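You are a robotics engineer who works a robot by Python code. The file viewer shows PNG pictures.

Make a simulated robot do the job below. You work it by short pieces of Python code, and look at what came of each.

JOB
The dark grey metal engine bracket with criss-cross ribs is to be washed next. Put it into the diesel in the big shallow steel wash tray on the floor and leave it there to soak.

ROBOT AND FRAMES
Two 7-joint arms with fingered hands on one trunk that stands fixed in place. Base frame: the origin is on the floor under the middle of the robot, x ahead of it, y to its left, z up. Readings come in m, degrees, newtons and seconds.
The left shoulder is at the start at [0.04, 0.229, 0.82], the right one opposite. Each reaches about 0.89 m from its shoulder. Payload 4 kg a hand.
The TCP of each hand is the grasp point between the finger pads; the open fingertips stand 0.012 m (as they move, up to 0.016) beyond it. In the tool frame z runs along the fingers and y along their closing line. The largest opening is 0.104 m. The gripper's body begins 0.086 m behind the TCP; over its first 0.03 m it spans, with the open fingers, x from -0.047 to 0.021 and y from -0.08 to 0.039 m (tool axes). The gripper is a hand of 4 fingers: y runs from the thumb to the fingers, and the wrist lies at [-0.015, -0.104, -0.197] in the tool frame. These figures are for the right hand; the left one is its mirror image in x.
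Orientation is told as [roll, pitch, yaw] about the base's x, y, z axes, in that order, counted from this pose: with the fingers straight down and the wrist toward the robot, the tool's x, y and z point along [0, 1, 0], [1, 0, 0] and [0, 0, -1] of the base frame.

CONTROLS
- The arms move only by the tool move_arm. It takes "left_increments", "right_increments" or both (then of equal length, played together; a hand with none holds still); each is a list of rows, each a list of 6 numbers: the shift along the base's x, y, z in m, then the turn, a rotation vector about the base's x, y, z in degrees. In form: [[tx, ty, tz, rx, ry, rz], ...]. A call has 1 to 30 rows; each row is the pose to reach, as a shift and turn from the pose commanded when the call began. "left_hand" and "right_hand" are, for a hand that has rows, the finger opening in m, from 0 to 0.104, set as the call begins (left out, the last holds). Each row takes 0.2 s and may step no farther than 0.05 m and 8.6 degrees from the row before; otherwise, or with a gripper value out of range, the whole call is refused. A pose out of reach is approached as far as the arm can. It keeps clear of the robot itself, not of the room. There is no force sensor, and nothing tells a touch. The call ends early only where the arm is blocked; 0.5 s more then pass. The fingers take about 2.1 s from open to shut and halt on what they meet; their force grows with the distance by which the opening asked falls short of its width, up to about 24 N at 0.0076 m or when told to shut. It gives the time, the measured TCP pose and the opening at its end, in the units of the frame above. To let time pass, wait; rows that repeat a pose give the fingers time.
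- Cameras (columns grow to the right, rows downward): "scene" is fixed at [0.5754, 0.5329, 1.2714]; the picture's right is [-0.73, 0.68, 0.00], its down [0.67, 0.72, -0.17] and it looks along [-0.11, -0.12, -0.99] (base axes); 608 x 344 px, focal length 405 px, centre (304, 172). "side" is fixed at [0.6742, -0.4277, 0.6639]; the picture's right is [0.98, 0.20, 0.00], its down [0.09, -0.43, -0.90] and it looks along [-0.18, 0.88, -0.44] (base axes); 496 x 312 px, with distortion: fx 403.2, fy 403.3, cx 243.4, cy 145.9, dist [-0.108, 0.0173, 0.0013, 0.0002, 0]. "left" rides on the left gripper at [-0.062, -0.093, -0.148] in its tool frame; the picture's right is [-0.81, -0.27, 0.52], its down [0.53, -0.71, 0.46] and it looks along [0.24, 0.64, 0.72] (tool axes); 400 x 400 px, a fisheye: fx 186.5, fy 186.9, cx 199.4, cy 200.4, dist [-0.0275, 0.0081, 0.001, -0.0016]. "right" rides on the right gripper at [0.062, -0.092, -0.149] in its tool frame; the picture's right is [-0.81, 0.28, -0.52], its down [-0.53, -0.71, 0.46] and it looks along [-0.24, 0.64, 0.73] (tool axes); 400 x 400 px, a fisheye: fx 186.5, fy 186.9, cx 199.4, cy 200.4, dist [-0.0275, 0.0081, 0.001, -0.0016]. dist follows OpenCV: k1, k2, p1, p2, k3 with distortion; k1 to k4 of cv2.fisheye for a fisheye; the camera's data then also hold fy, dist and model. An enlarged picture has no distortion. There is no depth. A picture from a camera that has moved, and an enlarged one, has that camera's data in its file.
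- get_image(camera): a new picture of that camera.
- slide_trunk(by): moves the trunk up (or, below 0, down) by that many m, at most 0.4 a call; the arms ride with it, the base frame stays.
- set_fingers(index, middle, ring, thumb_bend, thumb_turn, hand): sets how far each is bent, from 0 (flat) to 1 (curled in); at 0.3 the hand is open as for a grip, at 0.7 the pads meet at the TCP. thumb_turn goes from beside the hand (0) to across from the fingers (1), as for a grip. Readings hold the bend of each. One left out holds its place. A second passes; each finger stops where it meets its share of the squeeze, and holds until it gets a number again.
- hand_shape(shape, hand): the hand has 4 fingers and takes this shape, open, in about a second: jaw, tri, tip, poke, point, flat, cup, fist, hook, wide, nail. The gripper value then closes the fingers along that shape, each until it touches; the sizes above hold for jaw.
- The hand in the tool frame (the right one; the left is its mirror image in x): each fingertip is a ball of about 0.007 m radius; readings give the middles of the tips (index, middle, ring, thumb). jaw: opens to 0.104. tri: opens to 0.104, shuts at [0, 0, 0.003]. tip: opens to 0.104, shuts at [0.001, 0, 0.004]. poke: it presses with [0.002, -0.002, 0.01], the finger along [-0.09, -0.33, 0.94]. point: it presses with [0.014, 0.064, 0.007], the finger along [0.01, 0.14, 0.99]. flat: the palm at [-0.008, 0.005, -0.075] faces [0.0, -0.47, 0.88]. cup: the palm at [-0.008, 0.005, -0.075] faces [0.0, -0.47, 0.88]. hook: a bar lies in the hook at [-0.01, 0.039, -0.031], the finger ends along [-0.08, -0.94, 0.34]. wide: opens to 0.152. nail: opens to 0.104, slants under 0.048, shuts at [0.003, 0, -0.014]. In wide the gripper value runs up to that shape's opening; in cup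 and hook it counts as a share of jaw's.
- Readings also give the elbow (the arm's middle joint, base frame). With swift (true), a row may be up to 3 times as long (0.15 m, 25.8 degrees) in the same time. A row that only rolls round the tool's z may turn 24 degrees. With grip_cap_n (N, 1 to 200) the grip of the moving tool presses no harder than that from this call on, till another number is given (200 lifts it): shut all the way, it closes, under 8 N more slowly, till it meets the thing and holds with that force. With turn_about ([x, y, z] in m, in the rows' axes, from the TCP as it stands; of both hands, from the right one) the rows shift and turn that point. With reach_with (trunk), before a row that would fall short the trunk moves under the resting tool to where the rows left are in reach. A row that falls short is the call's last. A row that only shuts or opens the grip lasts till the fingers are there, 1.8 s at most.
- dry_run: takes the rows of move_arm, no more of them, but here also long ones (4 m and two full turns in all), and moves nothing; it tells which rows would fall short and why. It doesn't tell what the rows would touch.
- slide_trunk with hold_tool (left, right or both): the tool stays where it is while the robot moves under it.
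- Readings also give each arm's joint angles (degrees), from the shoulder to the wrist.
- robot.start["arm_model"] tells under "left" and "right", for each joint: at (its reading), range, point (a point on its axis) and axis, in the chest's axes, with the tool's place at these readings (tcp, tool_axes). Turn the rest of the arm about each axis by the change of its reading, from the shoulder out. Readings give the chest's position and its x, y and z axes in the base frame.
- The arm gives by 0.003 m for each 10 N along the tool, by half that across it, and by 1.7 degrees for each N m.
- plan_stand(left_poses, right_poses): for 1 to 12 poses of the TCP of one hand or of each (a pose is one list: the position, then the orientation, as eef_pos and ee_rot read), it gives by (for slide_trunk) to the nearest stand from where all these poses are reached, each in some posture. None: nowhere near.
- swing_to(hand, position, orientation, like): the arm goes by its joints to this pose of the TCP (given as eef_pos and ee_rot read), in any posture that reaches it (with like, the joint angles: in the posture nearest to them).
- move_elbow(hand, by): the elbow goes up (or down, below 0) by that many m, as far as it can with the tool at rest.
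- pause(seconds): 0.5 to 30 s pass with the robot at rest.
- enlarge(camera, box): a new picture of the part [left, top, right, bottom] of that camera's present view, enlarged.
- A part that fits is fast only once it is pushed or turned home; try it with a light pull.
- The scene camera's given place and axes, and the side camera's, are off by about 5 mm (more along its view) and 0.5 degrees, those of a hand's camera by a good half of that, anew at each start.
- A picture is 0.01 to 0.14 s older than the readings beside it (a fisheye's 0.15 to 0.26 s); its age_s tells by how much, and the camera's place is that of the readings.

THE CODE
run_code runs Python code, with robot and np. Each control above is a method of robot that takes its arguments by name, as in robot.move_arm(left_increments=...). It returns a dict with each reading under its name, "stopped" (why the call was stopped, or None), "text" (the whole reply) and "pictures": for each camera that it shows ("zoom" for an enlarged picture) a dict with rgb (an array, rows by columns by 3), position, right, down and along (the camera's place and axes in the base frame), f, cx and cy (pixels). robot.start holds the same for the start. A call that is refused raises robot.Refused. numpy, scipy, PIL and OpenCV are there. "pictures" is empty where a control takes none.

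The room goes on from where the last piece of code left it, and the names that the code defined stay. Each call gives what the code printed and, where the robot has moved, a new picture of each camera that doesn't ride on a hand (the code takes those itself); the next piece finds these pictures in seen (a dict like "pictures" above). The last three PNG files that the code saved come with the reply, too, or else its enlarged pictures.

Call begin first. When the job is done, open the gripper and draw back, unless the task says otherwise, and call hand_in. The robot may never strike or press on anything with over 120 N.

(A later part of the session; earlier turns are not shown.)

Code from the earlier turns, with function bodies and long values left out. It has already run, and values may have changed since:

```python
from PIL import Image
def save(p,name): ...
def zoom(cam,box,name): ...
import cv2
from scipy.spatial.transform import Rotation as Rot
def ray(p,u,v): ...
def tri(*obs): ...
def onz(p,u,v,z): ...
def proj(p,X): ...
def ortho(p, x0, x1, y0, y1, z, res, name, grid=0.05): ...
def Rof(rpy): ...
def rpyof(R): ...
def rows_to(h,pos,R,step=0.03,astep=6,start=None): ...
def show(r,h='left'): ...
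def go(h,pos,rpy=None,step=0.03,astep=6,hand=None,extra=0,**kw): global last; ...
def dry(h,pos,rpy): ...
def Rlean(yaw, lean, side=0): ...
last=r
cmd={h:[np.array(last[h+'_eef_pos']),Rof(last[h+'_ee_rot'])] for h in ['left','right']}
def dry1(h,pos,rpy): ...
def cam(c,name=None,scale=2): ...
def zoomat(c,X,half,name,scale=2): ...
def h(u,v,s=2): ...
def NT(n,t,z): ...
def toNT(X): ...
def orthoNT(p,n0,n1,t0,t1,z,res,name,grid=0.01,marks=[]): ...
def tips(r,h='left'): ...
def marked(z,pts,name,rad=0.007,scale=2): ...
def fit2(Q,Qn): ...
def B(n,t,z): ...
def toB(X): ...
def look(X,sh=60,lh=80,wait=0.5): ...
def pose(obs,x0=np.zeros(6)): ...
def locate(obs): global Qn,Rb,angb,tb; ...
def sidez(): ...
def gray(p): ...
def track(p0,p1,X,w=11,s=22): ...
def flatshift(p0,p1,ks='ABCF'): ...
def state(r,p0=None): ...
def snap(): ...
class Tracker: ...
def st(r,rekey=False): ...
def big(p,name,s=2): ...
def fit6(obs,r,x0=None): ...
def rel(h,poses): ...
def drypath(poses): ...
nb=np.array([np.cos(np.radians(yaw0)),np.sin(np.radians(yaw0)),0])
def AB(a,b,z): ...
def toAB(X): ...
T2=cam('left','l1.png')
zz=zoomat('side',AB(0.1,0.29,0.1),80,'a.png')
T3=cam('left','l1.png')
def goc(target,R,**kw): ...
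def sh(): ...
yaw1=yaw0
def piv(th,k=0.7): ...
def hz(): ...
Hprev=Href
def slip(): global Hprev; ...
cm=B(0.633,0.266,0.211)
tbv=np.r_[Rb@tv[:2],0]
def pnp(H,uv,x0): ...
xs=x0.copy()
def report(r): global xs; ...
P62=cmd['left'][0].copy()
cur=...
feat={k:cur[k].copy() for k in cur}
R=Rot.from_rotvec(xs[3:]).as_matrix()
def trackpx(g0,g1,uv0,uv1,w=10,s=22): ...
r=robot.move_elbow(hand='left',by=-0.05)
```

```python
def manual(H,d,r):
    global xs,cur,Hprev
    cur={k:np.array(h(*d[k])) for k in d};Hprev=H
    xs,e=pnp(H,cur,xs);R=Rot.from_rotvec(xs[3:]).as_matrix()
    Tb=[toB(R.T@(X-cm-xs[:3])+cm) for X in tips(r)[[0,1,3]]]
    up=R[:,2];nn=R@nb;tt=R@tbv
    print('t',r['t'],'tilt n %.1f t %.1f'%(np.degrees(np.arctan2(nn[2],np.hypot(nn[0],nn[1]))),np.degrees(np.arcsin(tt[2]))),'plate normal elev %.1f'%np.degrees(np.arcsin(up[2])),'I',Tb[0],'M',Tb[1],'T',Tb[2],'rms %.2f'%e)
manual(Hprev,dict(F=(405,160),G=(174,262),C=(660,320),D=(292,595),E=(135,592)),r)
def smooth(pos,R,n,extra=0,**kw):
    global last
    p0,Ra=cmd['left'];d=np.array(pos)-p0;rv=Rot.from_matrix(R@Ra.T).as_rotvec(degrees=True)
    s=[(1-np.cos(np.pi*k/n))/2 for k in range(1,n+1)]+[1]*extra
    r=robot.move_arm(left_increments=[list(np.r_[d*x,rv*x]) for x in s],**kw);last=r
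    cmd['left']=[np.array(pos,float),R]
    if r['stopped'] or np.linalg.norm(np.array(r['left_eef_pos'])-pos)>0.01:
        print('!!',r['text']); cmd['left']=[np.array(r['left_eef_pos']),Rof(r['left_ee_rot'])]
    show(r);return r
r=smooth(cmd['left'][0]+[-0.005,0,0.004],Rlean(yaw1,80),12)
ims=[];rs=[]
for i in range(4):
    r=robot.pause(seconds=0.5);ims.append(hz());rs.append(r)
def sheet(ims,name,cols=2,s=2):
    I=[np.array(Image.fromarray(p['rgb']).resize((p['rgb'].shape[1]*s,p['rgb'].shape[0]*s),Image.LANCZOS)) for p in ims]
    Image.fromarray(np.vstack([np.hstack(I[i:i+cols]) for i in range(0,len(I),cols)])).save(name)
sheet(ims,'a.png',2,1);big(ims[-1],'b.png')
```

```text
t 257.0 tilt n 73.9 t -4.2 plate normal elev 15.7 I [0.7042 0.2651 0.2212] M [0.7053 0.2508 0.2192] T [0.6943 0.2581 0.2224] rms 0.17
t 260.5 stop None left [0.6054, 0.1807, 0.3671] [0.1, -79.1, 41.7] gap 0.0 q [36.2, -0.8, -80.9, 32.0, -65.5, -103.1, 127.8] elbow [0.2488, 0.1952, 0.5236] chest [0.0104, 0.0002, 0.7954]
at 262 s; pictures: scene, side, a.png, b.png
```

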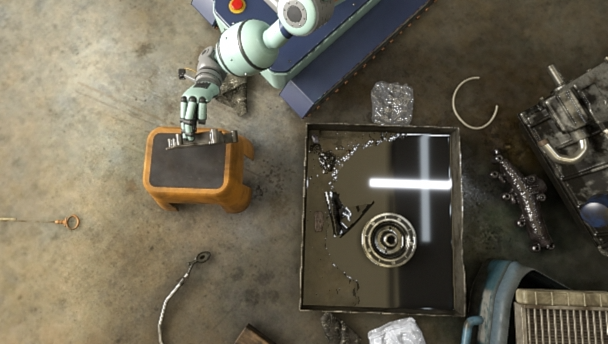

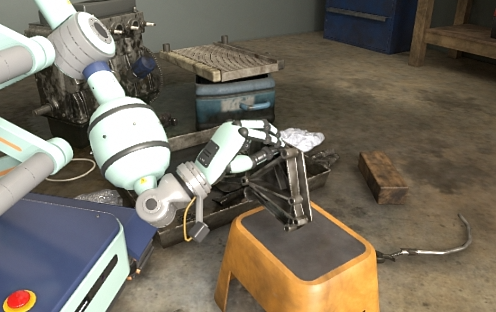

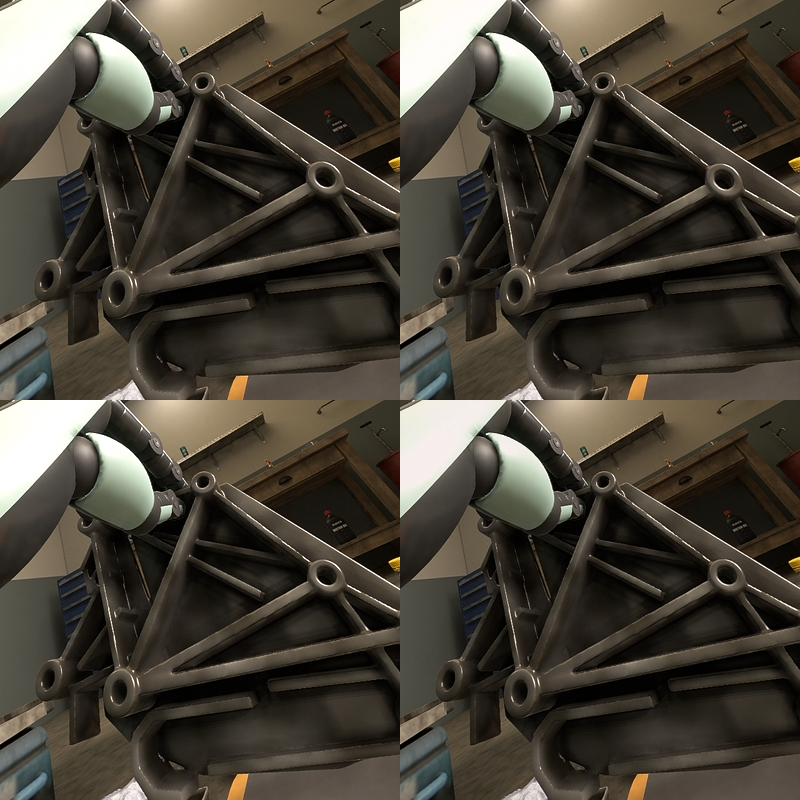

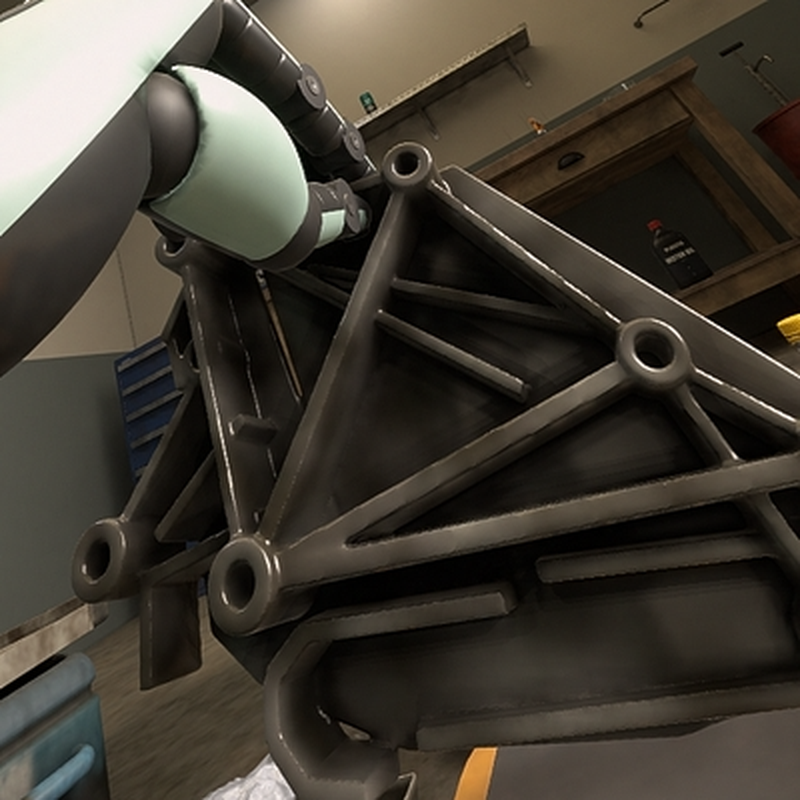

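```python
manual(ims[-1],dict(F=(407,162),C=(653,350),D=(240,585),E=(97,560),G=(172,244)),rs[-1])
carry=[(np.array([0.575,0.23,0.39]),Rlean(46,80)),(np.array([0.50,0.35,0.385]),Rlean(52,79)),(np.array([0.37,0.50,0.35]),Rlean(60,78)),(AB(0.14,0.295,0.28),Rlean(66,77)),(AB(0.135,0.295,0.22),Rlean(66,73)),(AB(0.125,0.295,0.18),Rlean(66,66)),(AB(0.115,0.295,0.145),Rlean(66,60))]
drypath(carry)
```

```text
t 262.5 tilt n 76.1 t -7.9 plate normal elev 11.6 I [0.7029 0.2655 0.2188] M [0.7051 0.2515 0.2163] T [0.6939 0.2589 0.2178] rms 0.33
every row is in reach
at 262 s; pictures: scene, side
```

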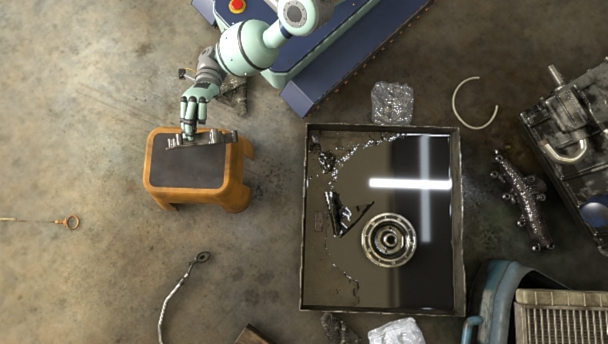

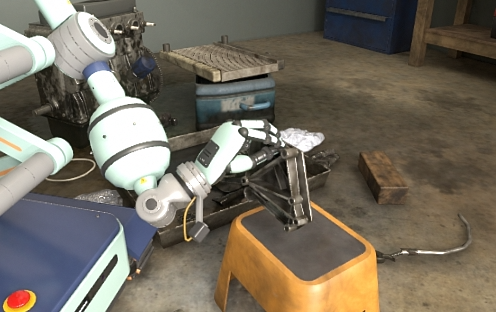

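```python
from scipy.interpolate import PchipInterpolator
def follow(way,n,extra=0):
    # way: list of (pos,yaw,lean); first entry is the present pose
    global last
    W=np.array([np.r_[p,y,l] for p,y,l in way]);d=np.r_[0,np.cumsum(np.linalg.norm(np.diff(W[:,:3],axis=0),axis=1)+0.002*np.linalg.norm(np.diff(W[:,3:],axis=0),axis=1))]
    f=PchipInterpolator(d/d[-1],W);s=[(1-np.cos(np.pi*k/n))/2 for k in range(1,n+1)]+[1]*extra
    poses=[(f(x)[:3],Rlean(f(x)[3],f(x)[4])) for x in s]
    rows=rel('left',poses)
    t=robot.dry_run(left_increments=rows)['text'].split('\n')[0]
    if 'every row' not in t: print(t);return None
    r=robot.move_arm(left_increments=rows);last=r;cmd['left']=[poses[-1][0],poses[-1][1]]
    if r['stopped'] or np.linalg.norm(np.array(r['left_eef_pos'])-poses[-1][0])>0.01:
        print('!!',r['text']); cmd['left']=[np.array(r['left_eef_pos']),Rof(r['left_ee_rot'])]
    show(r);return r
way=[(cmd['left'][0],yaw1,80),(np.array([0.575,0.23,0.385]),46,80),(np.array([0.50,0.35,0.38]),52,79),(np.array([0.37,0.50,0.34]),60,78),(AB(0.14,0.295,0.27),66,77)]
r=follow(way,30)
r=robot.pause(seconds=1.0);H=hz();big(H,'b.png');zoomat('side',cmd['left'][0]-[0.0,0.0,0.08],70,'a.png');
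```

```text
t 269.0 stop None left [0.2114, 0.58, 0.2726] [0.2, -75.9, 65.8] gap 0.0 q [-19.7, 31.7, -28.1, 60.7, -81.2, -103.0, 149.5] elbow [-0.0338, 0.3955, 0.5064] chest [0.0099, 0.0005, 0.7954]
at 270 s; pictures: scene, side, b.png, a.png
```

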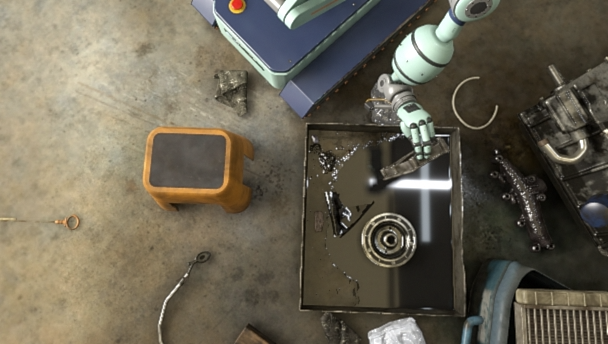

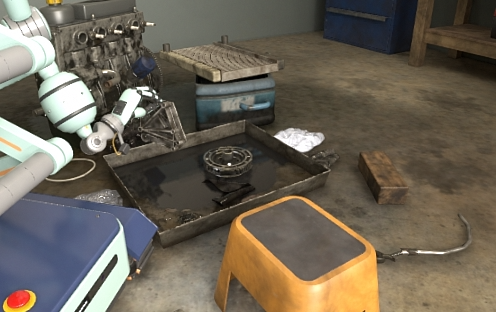

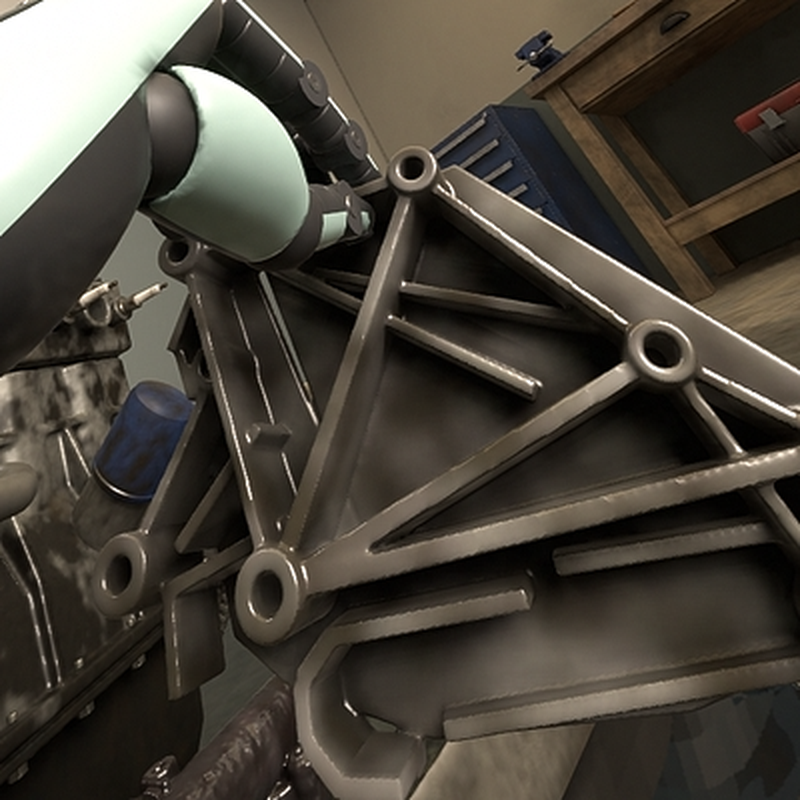

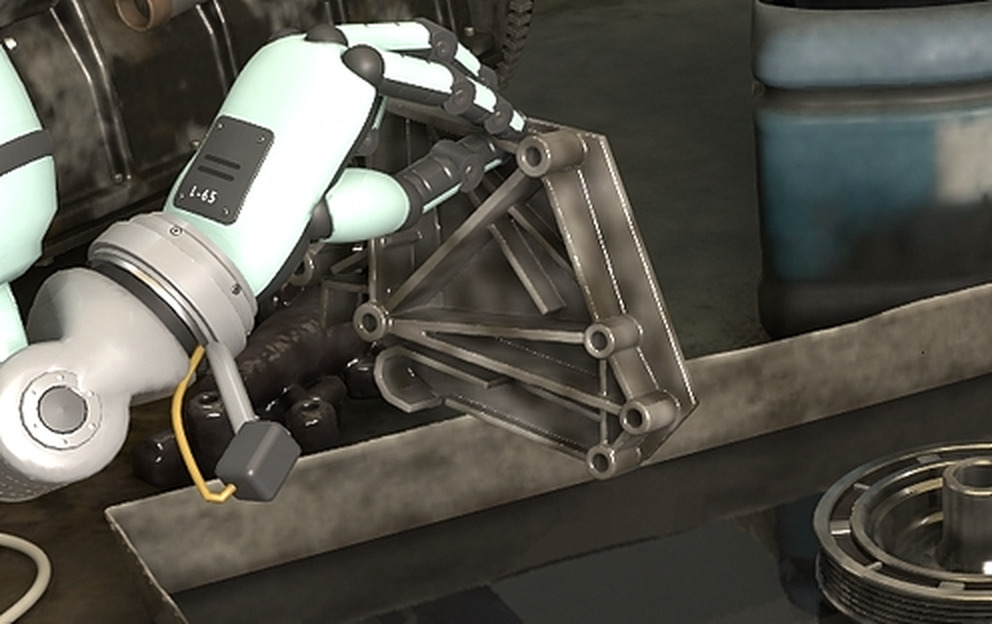

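```python
def initpose():
    # seed from the hand pose
    global xs
    return xs
Rprev=Rot.from_rotvec(xs[3:]).as_matrix();dR=Rof(r['left_ee_rot'])@Rof(rs[-1]['left_ee_rot']).T
xs=np.r_[dR@(cm+xs[:3]-np.array(rs[-1]['left_eef_pos']))+np.array(r['left_eef_pos'])-cm,Rot.from_matrix(dR@Rprev).as_rotvec()]
manual(H,dict(F=(412,168),C=(660,350),D=(266,595),E=(118,574),G=(177,253)),r)
Bp=dict(hook=(0.569,0.243,0.2),bulge=(0.568,0.30,0.2),A=(0.572,0.333,0.2),Atop=(0.572,0.333,0.224),hooktop=(0.569,0.243,0.223),Bc=(0.606,0.358,0.2),E=(0.618,0.169,0.2),G=(0.705,0.2,0.2),F=(0.708,0.295,0.2),com=(0.633,0.266,0.211))
def corners():
    R=Rot.from_rotvec(xs[3:]).as_matrix()
    print(' '.join('%s%s'%(nm,toAB(R@(B(*p)-cm)+cm+xs[:3]).round(3)) for nm,p in Bp.items()))
corners()
for nm,uv3,uvs in [('near-left liquid corner',(354,698),None)]:
    for z in [0,0.01,0.02]: print(z,toAB(onz(T3,*h(354,698),z)),toAB(onz(T3,*h(403,336),z)),toAB(onz(T3,*h(663,238),z)))
print('rim',toAB(tri((T3,*h(308,707)),(T2,*h(167,680)))[0]),toAB(tri((T3,*h(660,209)),(T2,*h(674,202)))[0]))
print('liquid corner',tri((T3,*h(354,698)),(T2,*h(222,704))))
print('part tip',tri((T3,*h(587,472)),(T2,*h(588,428)),(zz,*h(823,449))))
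```

```text
t 270.0 tilt n 76.2 t -7.3 plate normal elev 12.0 I [0.7017 0.266  0.2226] M [0.7034 0.2495 0.2183] T [0.6928 0.2574 0.2217] rms 0.39
hook[0.121 0.322 0.142] bulge[0.149 0.273 0.134] A[0.167 0.245 0.134] Atop[0.147 0.233 0.139] hooktop[0.102 0.31  0.147] Bc[0.187 0.223 0.163] E[0.096 0.385 0.199] G[0.133 0.359 0.279] F[0.181 0.277 0.27 ] com[0.139 0.297 0.204]
0 [0.0106 0.4696 0.    ] [0.5735 0.4814 0.    ] [0.5651 0.0029 0.    ]
0.01 [0.0123 0.4612 0.01  ] [0.5583 0.4727 0.01  ] [0.5501 0.0086 0.01  ]
0.02 [0.0141 0.4529 0.02  ] [0.543 0.464 0.02 ] [0.5351 0.0144 0.02  ]
rim [-0.0002  0.4808  0.0524] [0.5465 0.0031 0.0602]
liquid corner (array([0.0095, 0.6021, 0.0148]), [0.0004, 0.0004])
part tip (array([0.3315, 0.5923, 0.0128]), [0.0016, 0.0016, 0.0002])
at 270 s; pictures: none, as the robot has not moved
```

```python
way=[(cmd['left'][0],66,77),(AB(0.13,0.298,0.22),66,73),(AB(0.118,0.30,0.18),66,67),(AB(0.11,0.30,0.153),66,62)]
r=follow(way,18)
r=robot.pause(seconds=0.7);H=hz();big(H,'b.png');zz=zoomat('side',cmd['left'][0]-[0.0,0.0,0.07],70,'a.png');
```

```text
t 273.8 stop None left [0.1863, 0.563, 0.154] [0.4, -60.9, 65.6] gap 0.0 q [-9.6, 20.3, -31.2, 31.4, -78.7, -88.8, 166.1] elbow [0.0092, 0.3367, 0.464] chest [0.0113, 0.0007, 0.7972]
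at 275 s; pictures: scene, side, b.png, a.png
```

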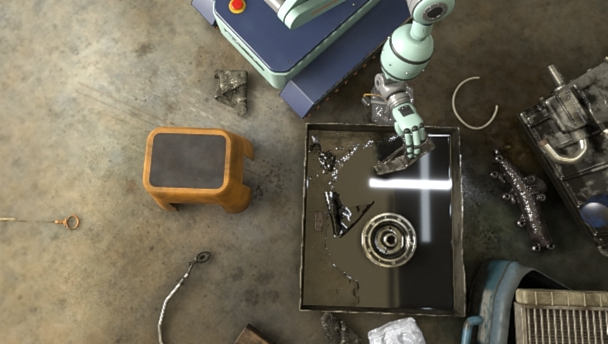

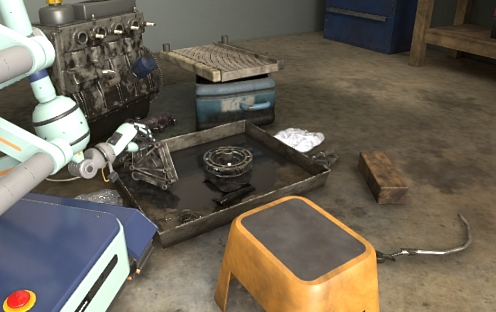

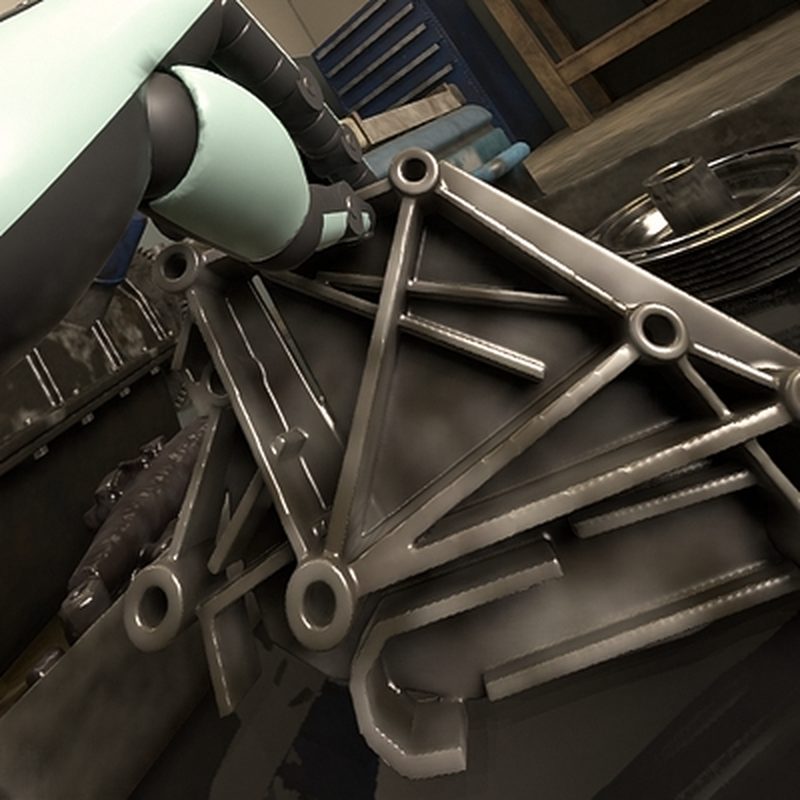

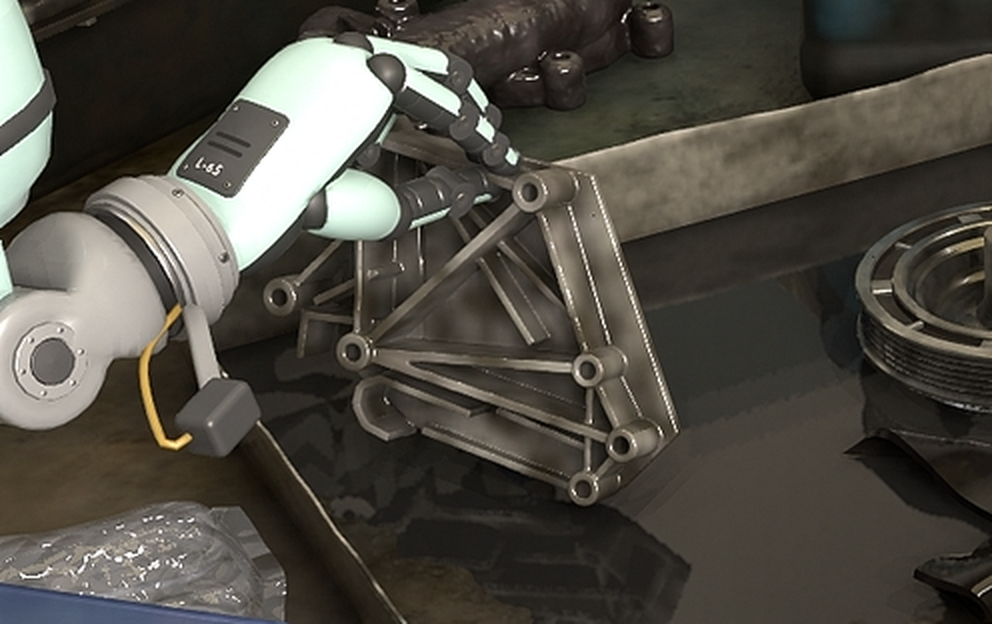

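```python
xs[:3]+=np.array(r['left_eef_pos'])-np.array([0.2114,0.58,0.2726])
manual(H,dict(F=(413,171),C=(658,329),D=(321,604),E=(152,605),G=(173,266)),r);corners()
way=[(cmd['left'][0],66,62),(AB(0.112,0.301,0.143),66,59),(AB(0.119,0.303,0.134),66,56),(AB(0.131,0.307,0.124),66,52)]
r=follow(way,14)
if r:
    r=robot.pause(seconds=0.5);H=hz();big(H,'b.png');zz=zoomat('side',cmd['left'][0]-[0.0,0.0,0.06],70,'a.png');
```

```text
t 274.5 tilt n 70.6 t -7.3 plate normal elev 18.1 I [0.7043 0.2651 0.2216] M [0.7061 0.2499 0.2171] T [0.6938 0.2578 0.2225] rms 0.78
hook[0.076 0.317 0.022] bulge[0.108 0.271 0.014] A[0.129 0.245 0.014] Atop[0.111 0.231 0.021] hooktop[0.058 0.304 0.03 ] Bc[0.154 0.228 0.043] E[0.049 0.381 0.078] G[0.095 0.364 0.156] F[0.151 0.287 0.147] com[0.102 0.298 0.083]
t 278.5 stop None left [0.1967, 0.5836, 0.1266] [0.6, -51.2, 65.5] gap 0.0 q [-9.7, 23.2, -30.6, 34.1, -75.2, -77.5, 164.1] elbow [0.0104, 0.3493, 0.4729] chest [0.0113, 0.0005, 0.7972]
at 279 s; pictures: scene, side, b.png, a.png
```

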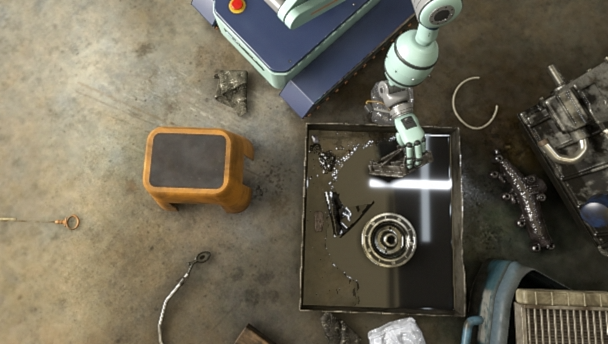

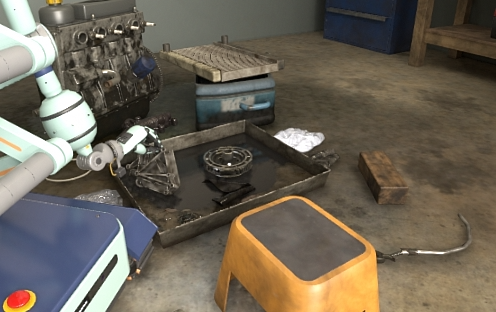

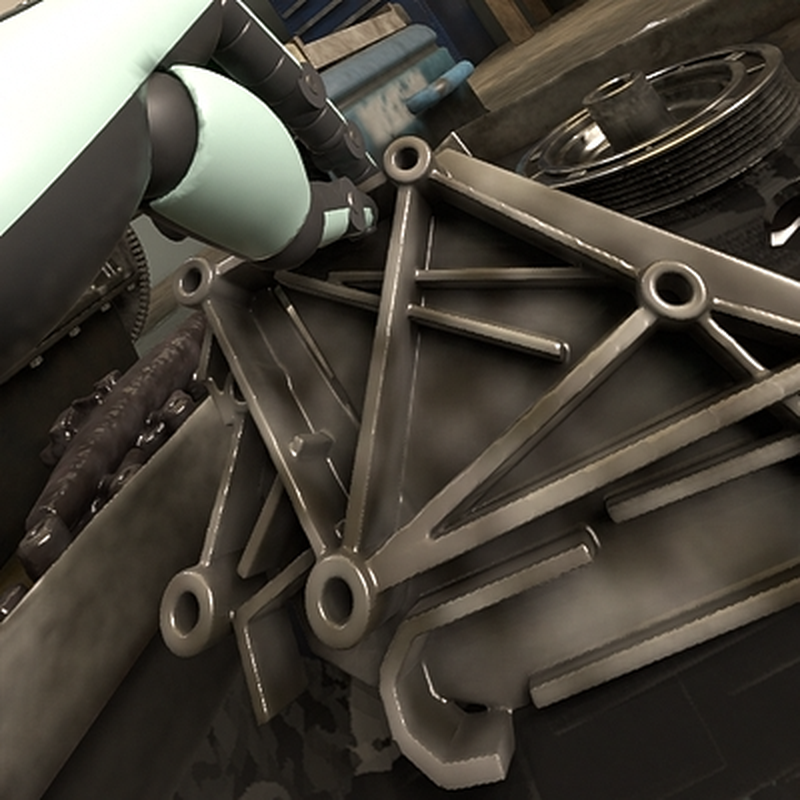

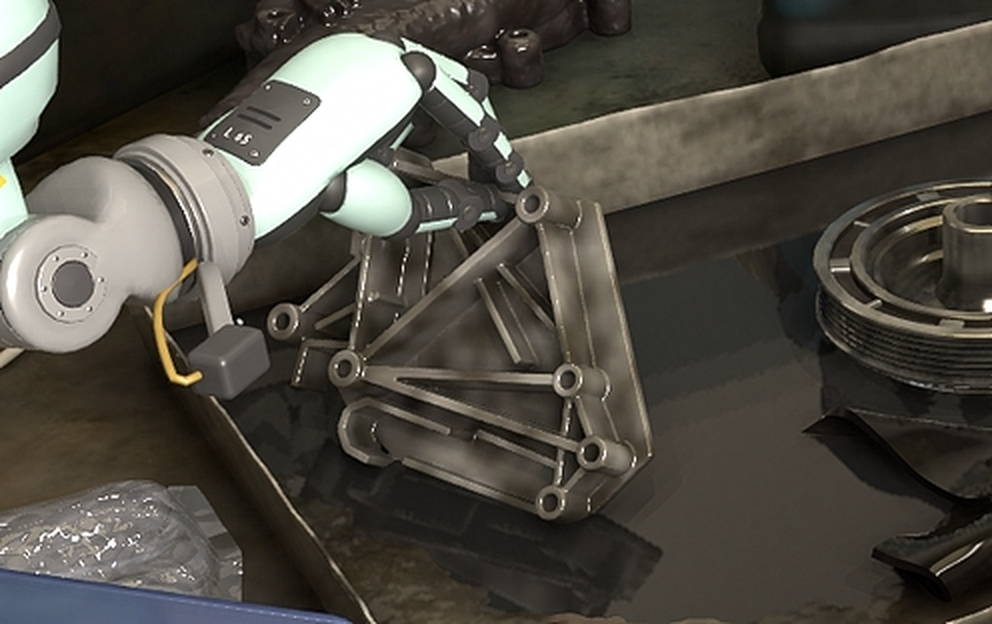

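```python
manual(H,dict(F=(407,159),C=(674,289),D=(337,602),E=(185,612),G=(194,281)),r);corners()
def zth(th,z0): t=np.radians(th);return z0+0.128*np.sin(t)+0.021*np.cos(t)
way=[(cmd['left'][0],66,52),(AB(0.143,0.311,0.113),66,48),(AB(0.153,0.315,0.098),66,43),(AB(0.158,0.317,0.083),66,35)]
r=follow(way,16)
if r:
    r=robot.pause(seconds=0.5);H=hz();big(H,'b.png');zz=zoomat('side',AB(0.11,0.3,0.04),70,'a.png');
```

```text
t 279.0 tilt n 53.2 t -1.1 plate normal elev 36.8 I [0.7024 0.2657 0.2248] M [0.7031 0.2465 0.2226] T [0.6926 0.2584 0.2254] rms 0.53
hook[0.074 0.296 0.004] bulge[0.1   0.245 0.002] A[0.117 0.217 0.005] Atop[0.1   0.208 0.019] hooktop[0.057 0.287 0.018] Bc[0.147 0.204 0.032] E[0.065 0.374 0.045] G[0.126 0.37  0.114] F[0.172 0.287 0.114] com[0.111 0.288 0.062]
t 282.3 stop None left [0.2088, 0.6093, 0.0833] [0.3, -34.1, 65.8] gap 0.0 q [-10.0, 28.3, -28.5, 38.2, -67.2, -57.2, 158.8] elbow [0.0134, 0.3803, 0.4833] chest [0.0113, 0.0006, 0.7972]
at 283 s; pictures: scene, side, b.png, a.png
```

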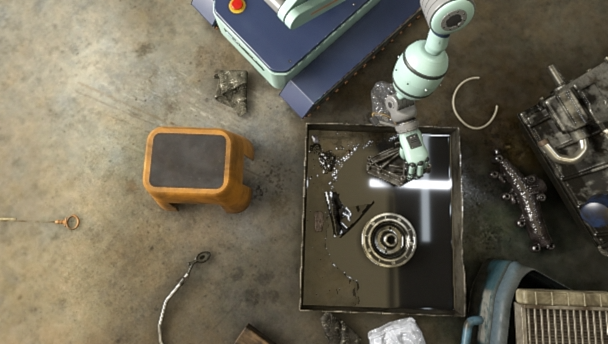

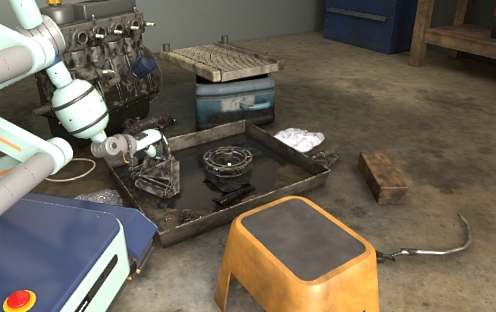

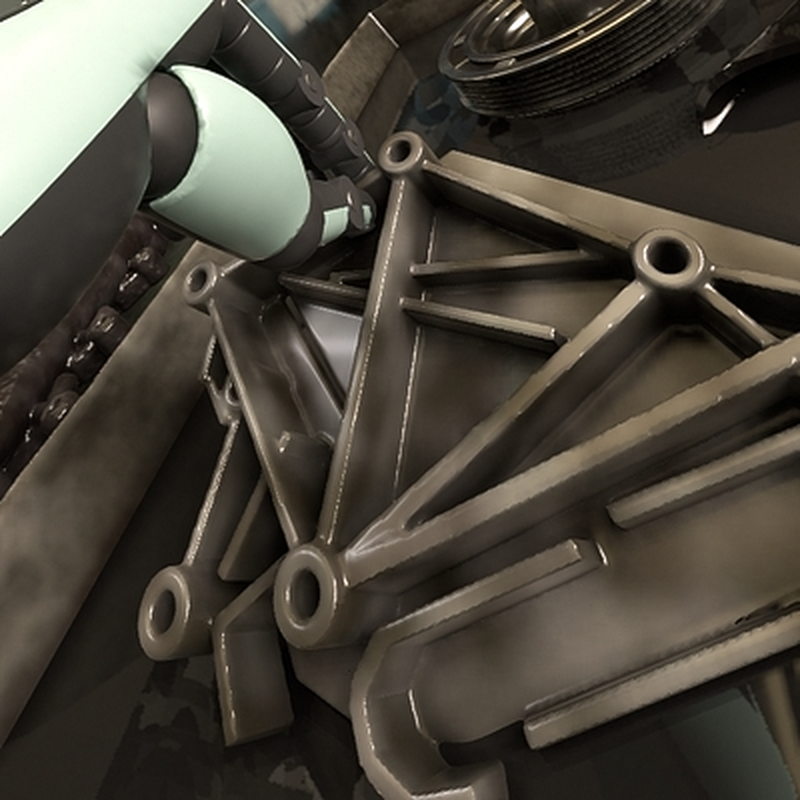

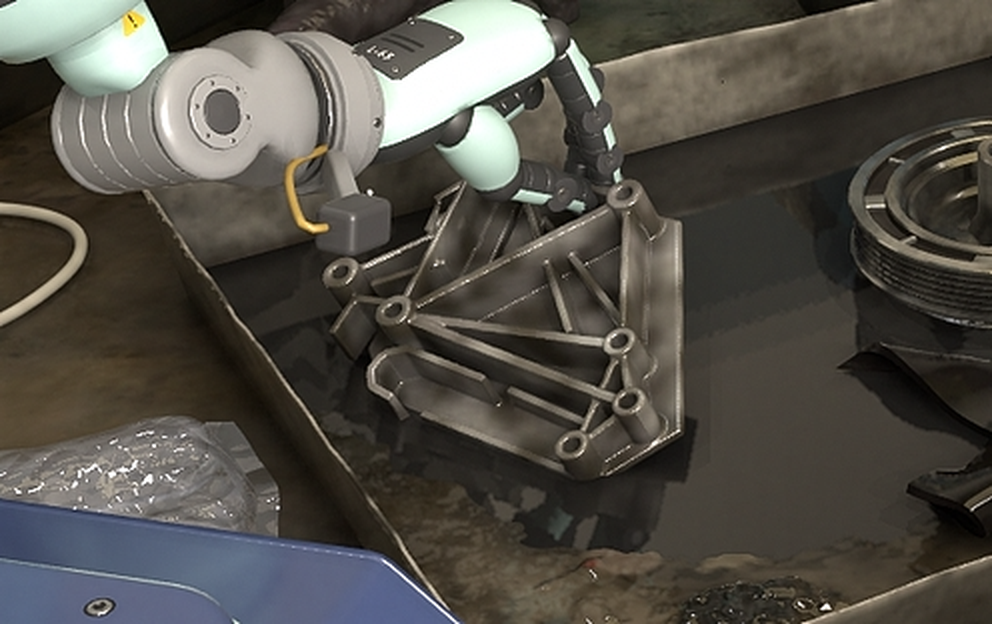

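```python
manual(H,dict(F=(401,153),C=(669,256),D=(306,592),E=(163,611),G=(200,279)),r);corners()
R=Rot.from_rotvec(xs[3:]).as_matrix()
tz=toB(R.T@(np.array(r['left_eef_pos'])-cm-xs[:3])+cm);print('tcp in bracket',tz)
zf=0.003+tz[2]-0.2
print(zf)
way=[(cmd['left'][0],66,35),(AB(0.162,0.318,0.062),66,25),(AB(0.164,0.319,0.044),66,16),(AB(0.164,0.319,zf),66,9)]
r=follow(way,16)
if r:
    r=robot.pause(seconds=0.5);H=hz();big(H,'b.png');zz=zoomat('side',AB(0.11,0.3,0.03),70,'a.png');
```

```text
t 282.8 tilt n 25.9 t 0.1 plate normal elev 64.1 I [0.702  0.2659 0.2243] M [0.7046 0.2488 0.2234] T [0.6925 0.2591 0.2244] rms 0.55
hook[0.058 0.286 0.002] bulge[0.083 0.235 0.002] A[0.101 0.207 0.004] Atop[0.091 0.202 0.025] hooktop[0.049 0.282 0.023] Bc[0.139 0.198 0.018] E[0.065 0.372 0.023] G[0.149 0.379 0.061] F[0.194 0.295 0.063] com[0.116 0.289 0.04 ]
tcp in bracket [0.6988 0.257  0.2274]
0.030436956192063186
t 286.5 stop None left [0.2122, 0.6161, 0.0317] [0.1, -8.0, 65.7] gap 0.0 q [-5.9, 32.6, -25.4, 33.3, -48.4, -25.8, 143.2] elbow [0.036, 0.4034, 0.4994] chest [0.0113, 0.0004, 0.7973]
at 287 s; pictures: scene, side, b.png, a.png
```

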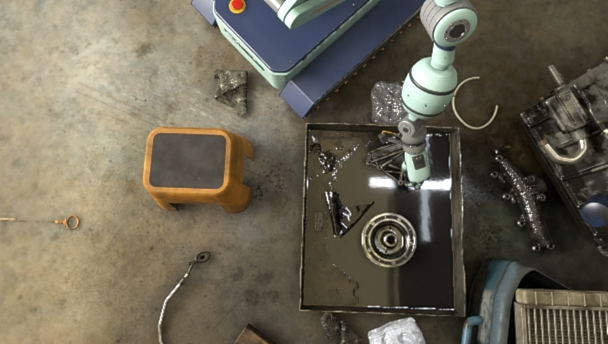

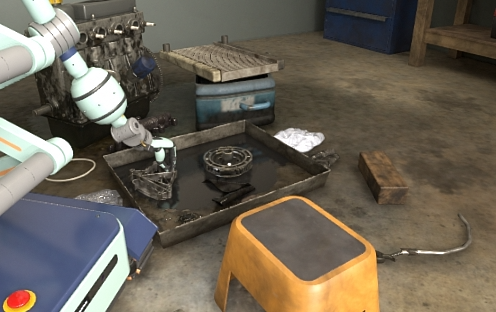

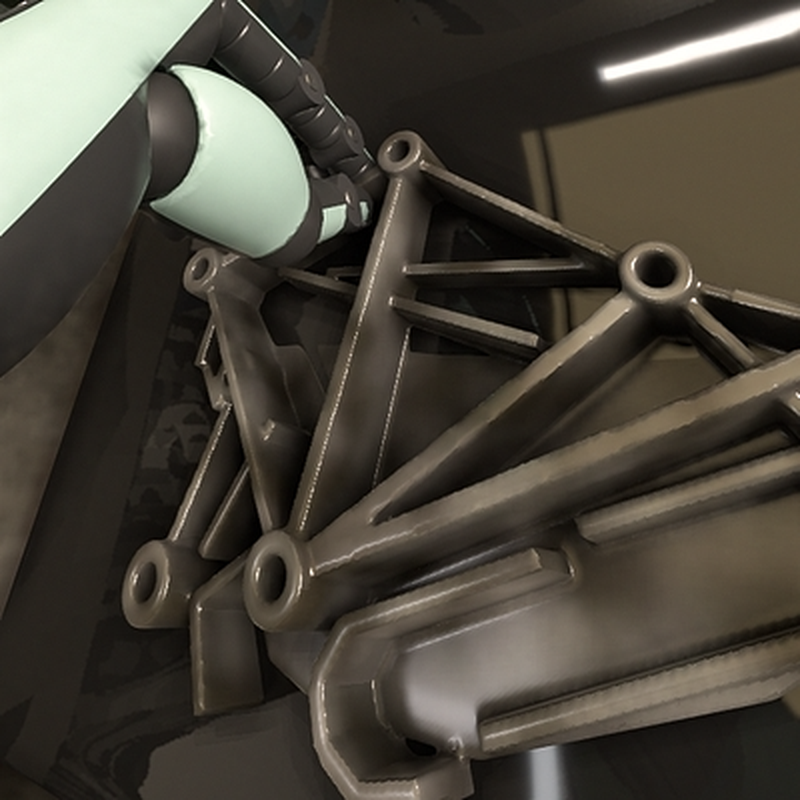

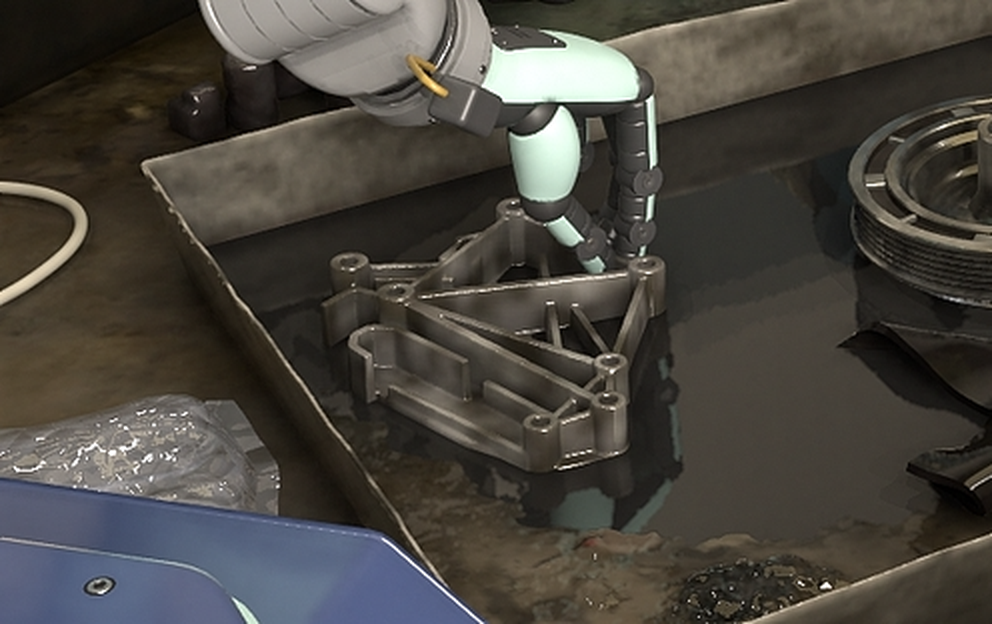

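```python
manual(H,dict(F=(399,152),C=(657,269),D=(269,580),E=(145,583),G=(200,269)),r);corners()
r=smooth(AB(0.164,0.319,zf-0.005),Rlean(66,7),5)
r=robot.pause(seconds=0.5);H=hz();big(H,'b.png');zz=zoomat('side',AB(0.11,0.3,0.03),70,'a.png');
```

```text
t 287.0 tilt n -2.5 t 0.3 plate normal elev 87.5 I [0.7047 0.2643 0.2216] M [0.7063 0.2474 0.2224] T [0.6954 0.2575 0.2226] rms 0.58
hook[0.039 0.286 0.011] bulge[0.06  0.233 0.011] A[0.075 0.204 0.011] Atop[0.076 0.204 0.035] hooktop[0.04  0.287 0.034] Bc[0.116 0.193 0.01 ] E[0.058 0.373 0.009] G[0.15  0.377 0.005] F[0.188 0.29  0.005] com[0.108 0.289 0.019]
t 288.2 stop None left [0.2113, 0.6167, 0.0306] [0.1, -6.5, 65.9] gap 0.0 q [-4.5, 32.5, -25.4, 30.8, -47.4, -23.0, 142.1] elbow [0.0466, 0.4006, 0.4965] chest [0.0101, -0.0008, 0.7966]
at 289 s; pictures: scene, side, b.png, a.png
```

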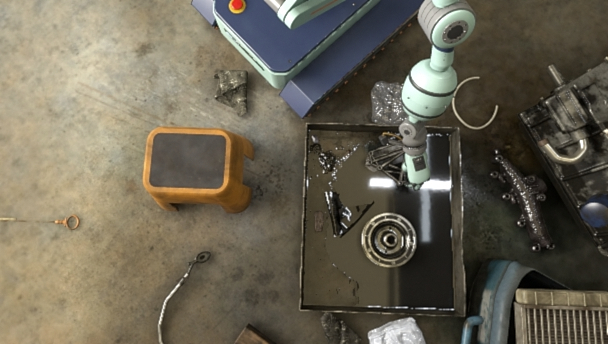

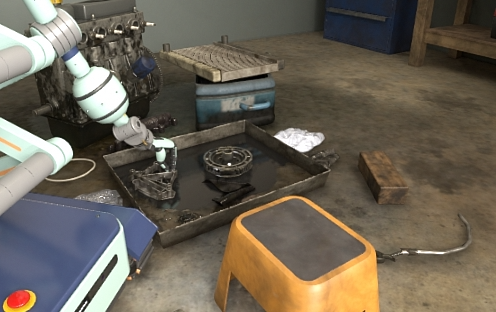

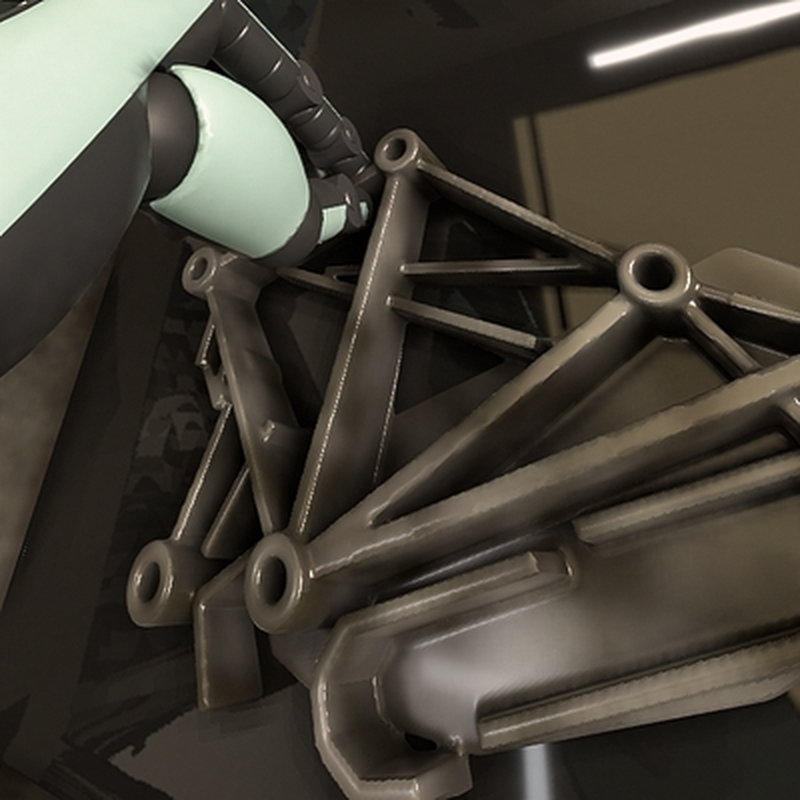

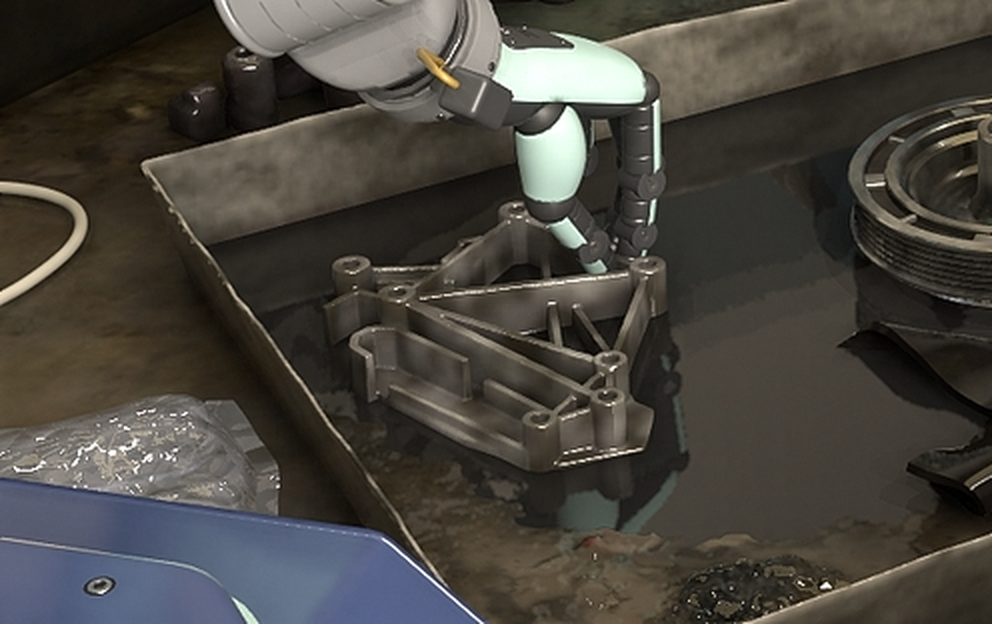

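```python
r=smooth(AB(0.164,0.319,0.030),Rlean(66,9),4)
r=robot.move_arm(left_increments=[[0]*6]*5,left_hand=0.014);show(r)
r=robot.pause(seconds=0.5);H0=hz();big(H0,'c.png')
r=smooth(AB(0.165,0.319,0.075),Rlean(66,9),10)
r=smooth(AB(0.15,0.33,0.15),Rlean(66,5),10)
r=robot.pause(seconds=1.0)
H=zoomat('left',AB(0.11,0.29,0.02),75,'b.png');zz=zoomat('side',AB(0.11,0.3,0.03),70,'a.png');
```

```text
t 290.0 stop None left [0.2112, 0.6143, 0.0306] [0.4, -7.9, 65.9] gap 0.0 q [-5.3, 32.2, -25.2, 32.3, -48.7, -25.3, 143.0] elbow [0.0395, 0.4037, 0.495] chest [0.0111, -0.0008, 0.7951]
t 293.1 stop None left [0.2117, 0.6148, 0.0311] [0.4, -7.9, 65.9] gap 0.0141 q [-5.3, 32.3, -25.2, 32.2, -48.7, -25.2, 143.1] elbow [0.0395, 0.4037, 0.495] chest [0.011, -0.001, 0.7952]
t 295.8 stop None left [0.2122, 0.6147, 0.0753] [0.4, -7.8, 66.0] gap 0.015 q [-17.0, 40.1, -21.9, 56.0, -30.5, -34.6, 127.8] elbow [-0.0102, 0.4435, 0.5286] chest [0.011, -0.0008, 0.7952]
t 298.1 stop None left [0.1943, 0.6139, 0.1497] [-0.1, -3.9, 66.1] gap 0.015 q [-32.9, 54.5, -18.4, 81.0, -13.7, -42.8, 124.5] elbow [-0.0475, 0.5025, 0.6054] chest [0.0093, 0.0001, 0.7947]
at 299 s; pictures: scene, side, c.png, b.png, a.png
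```

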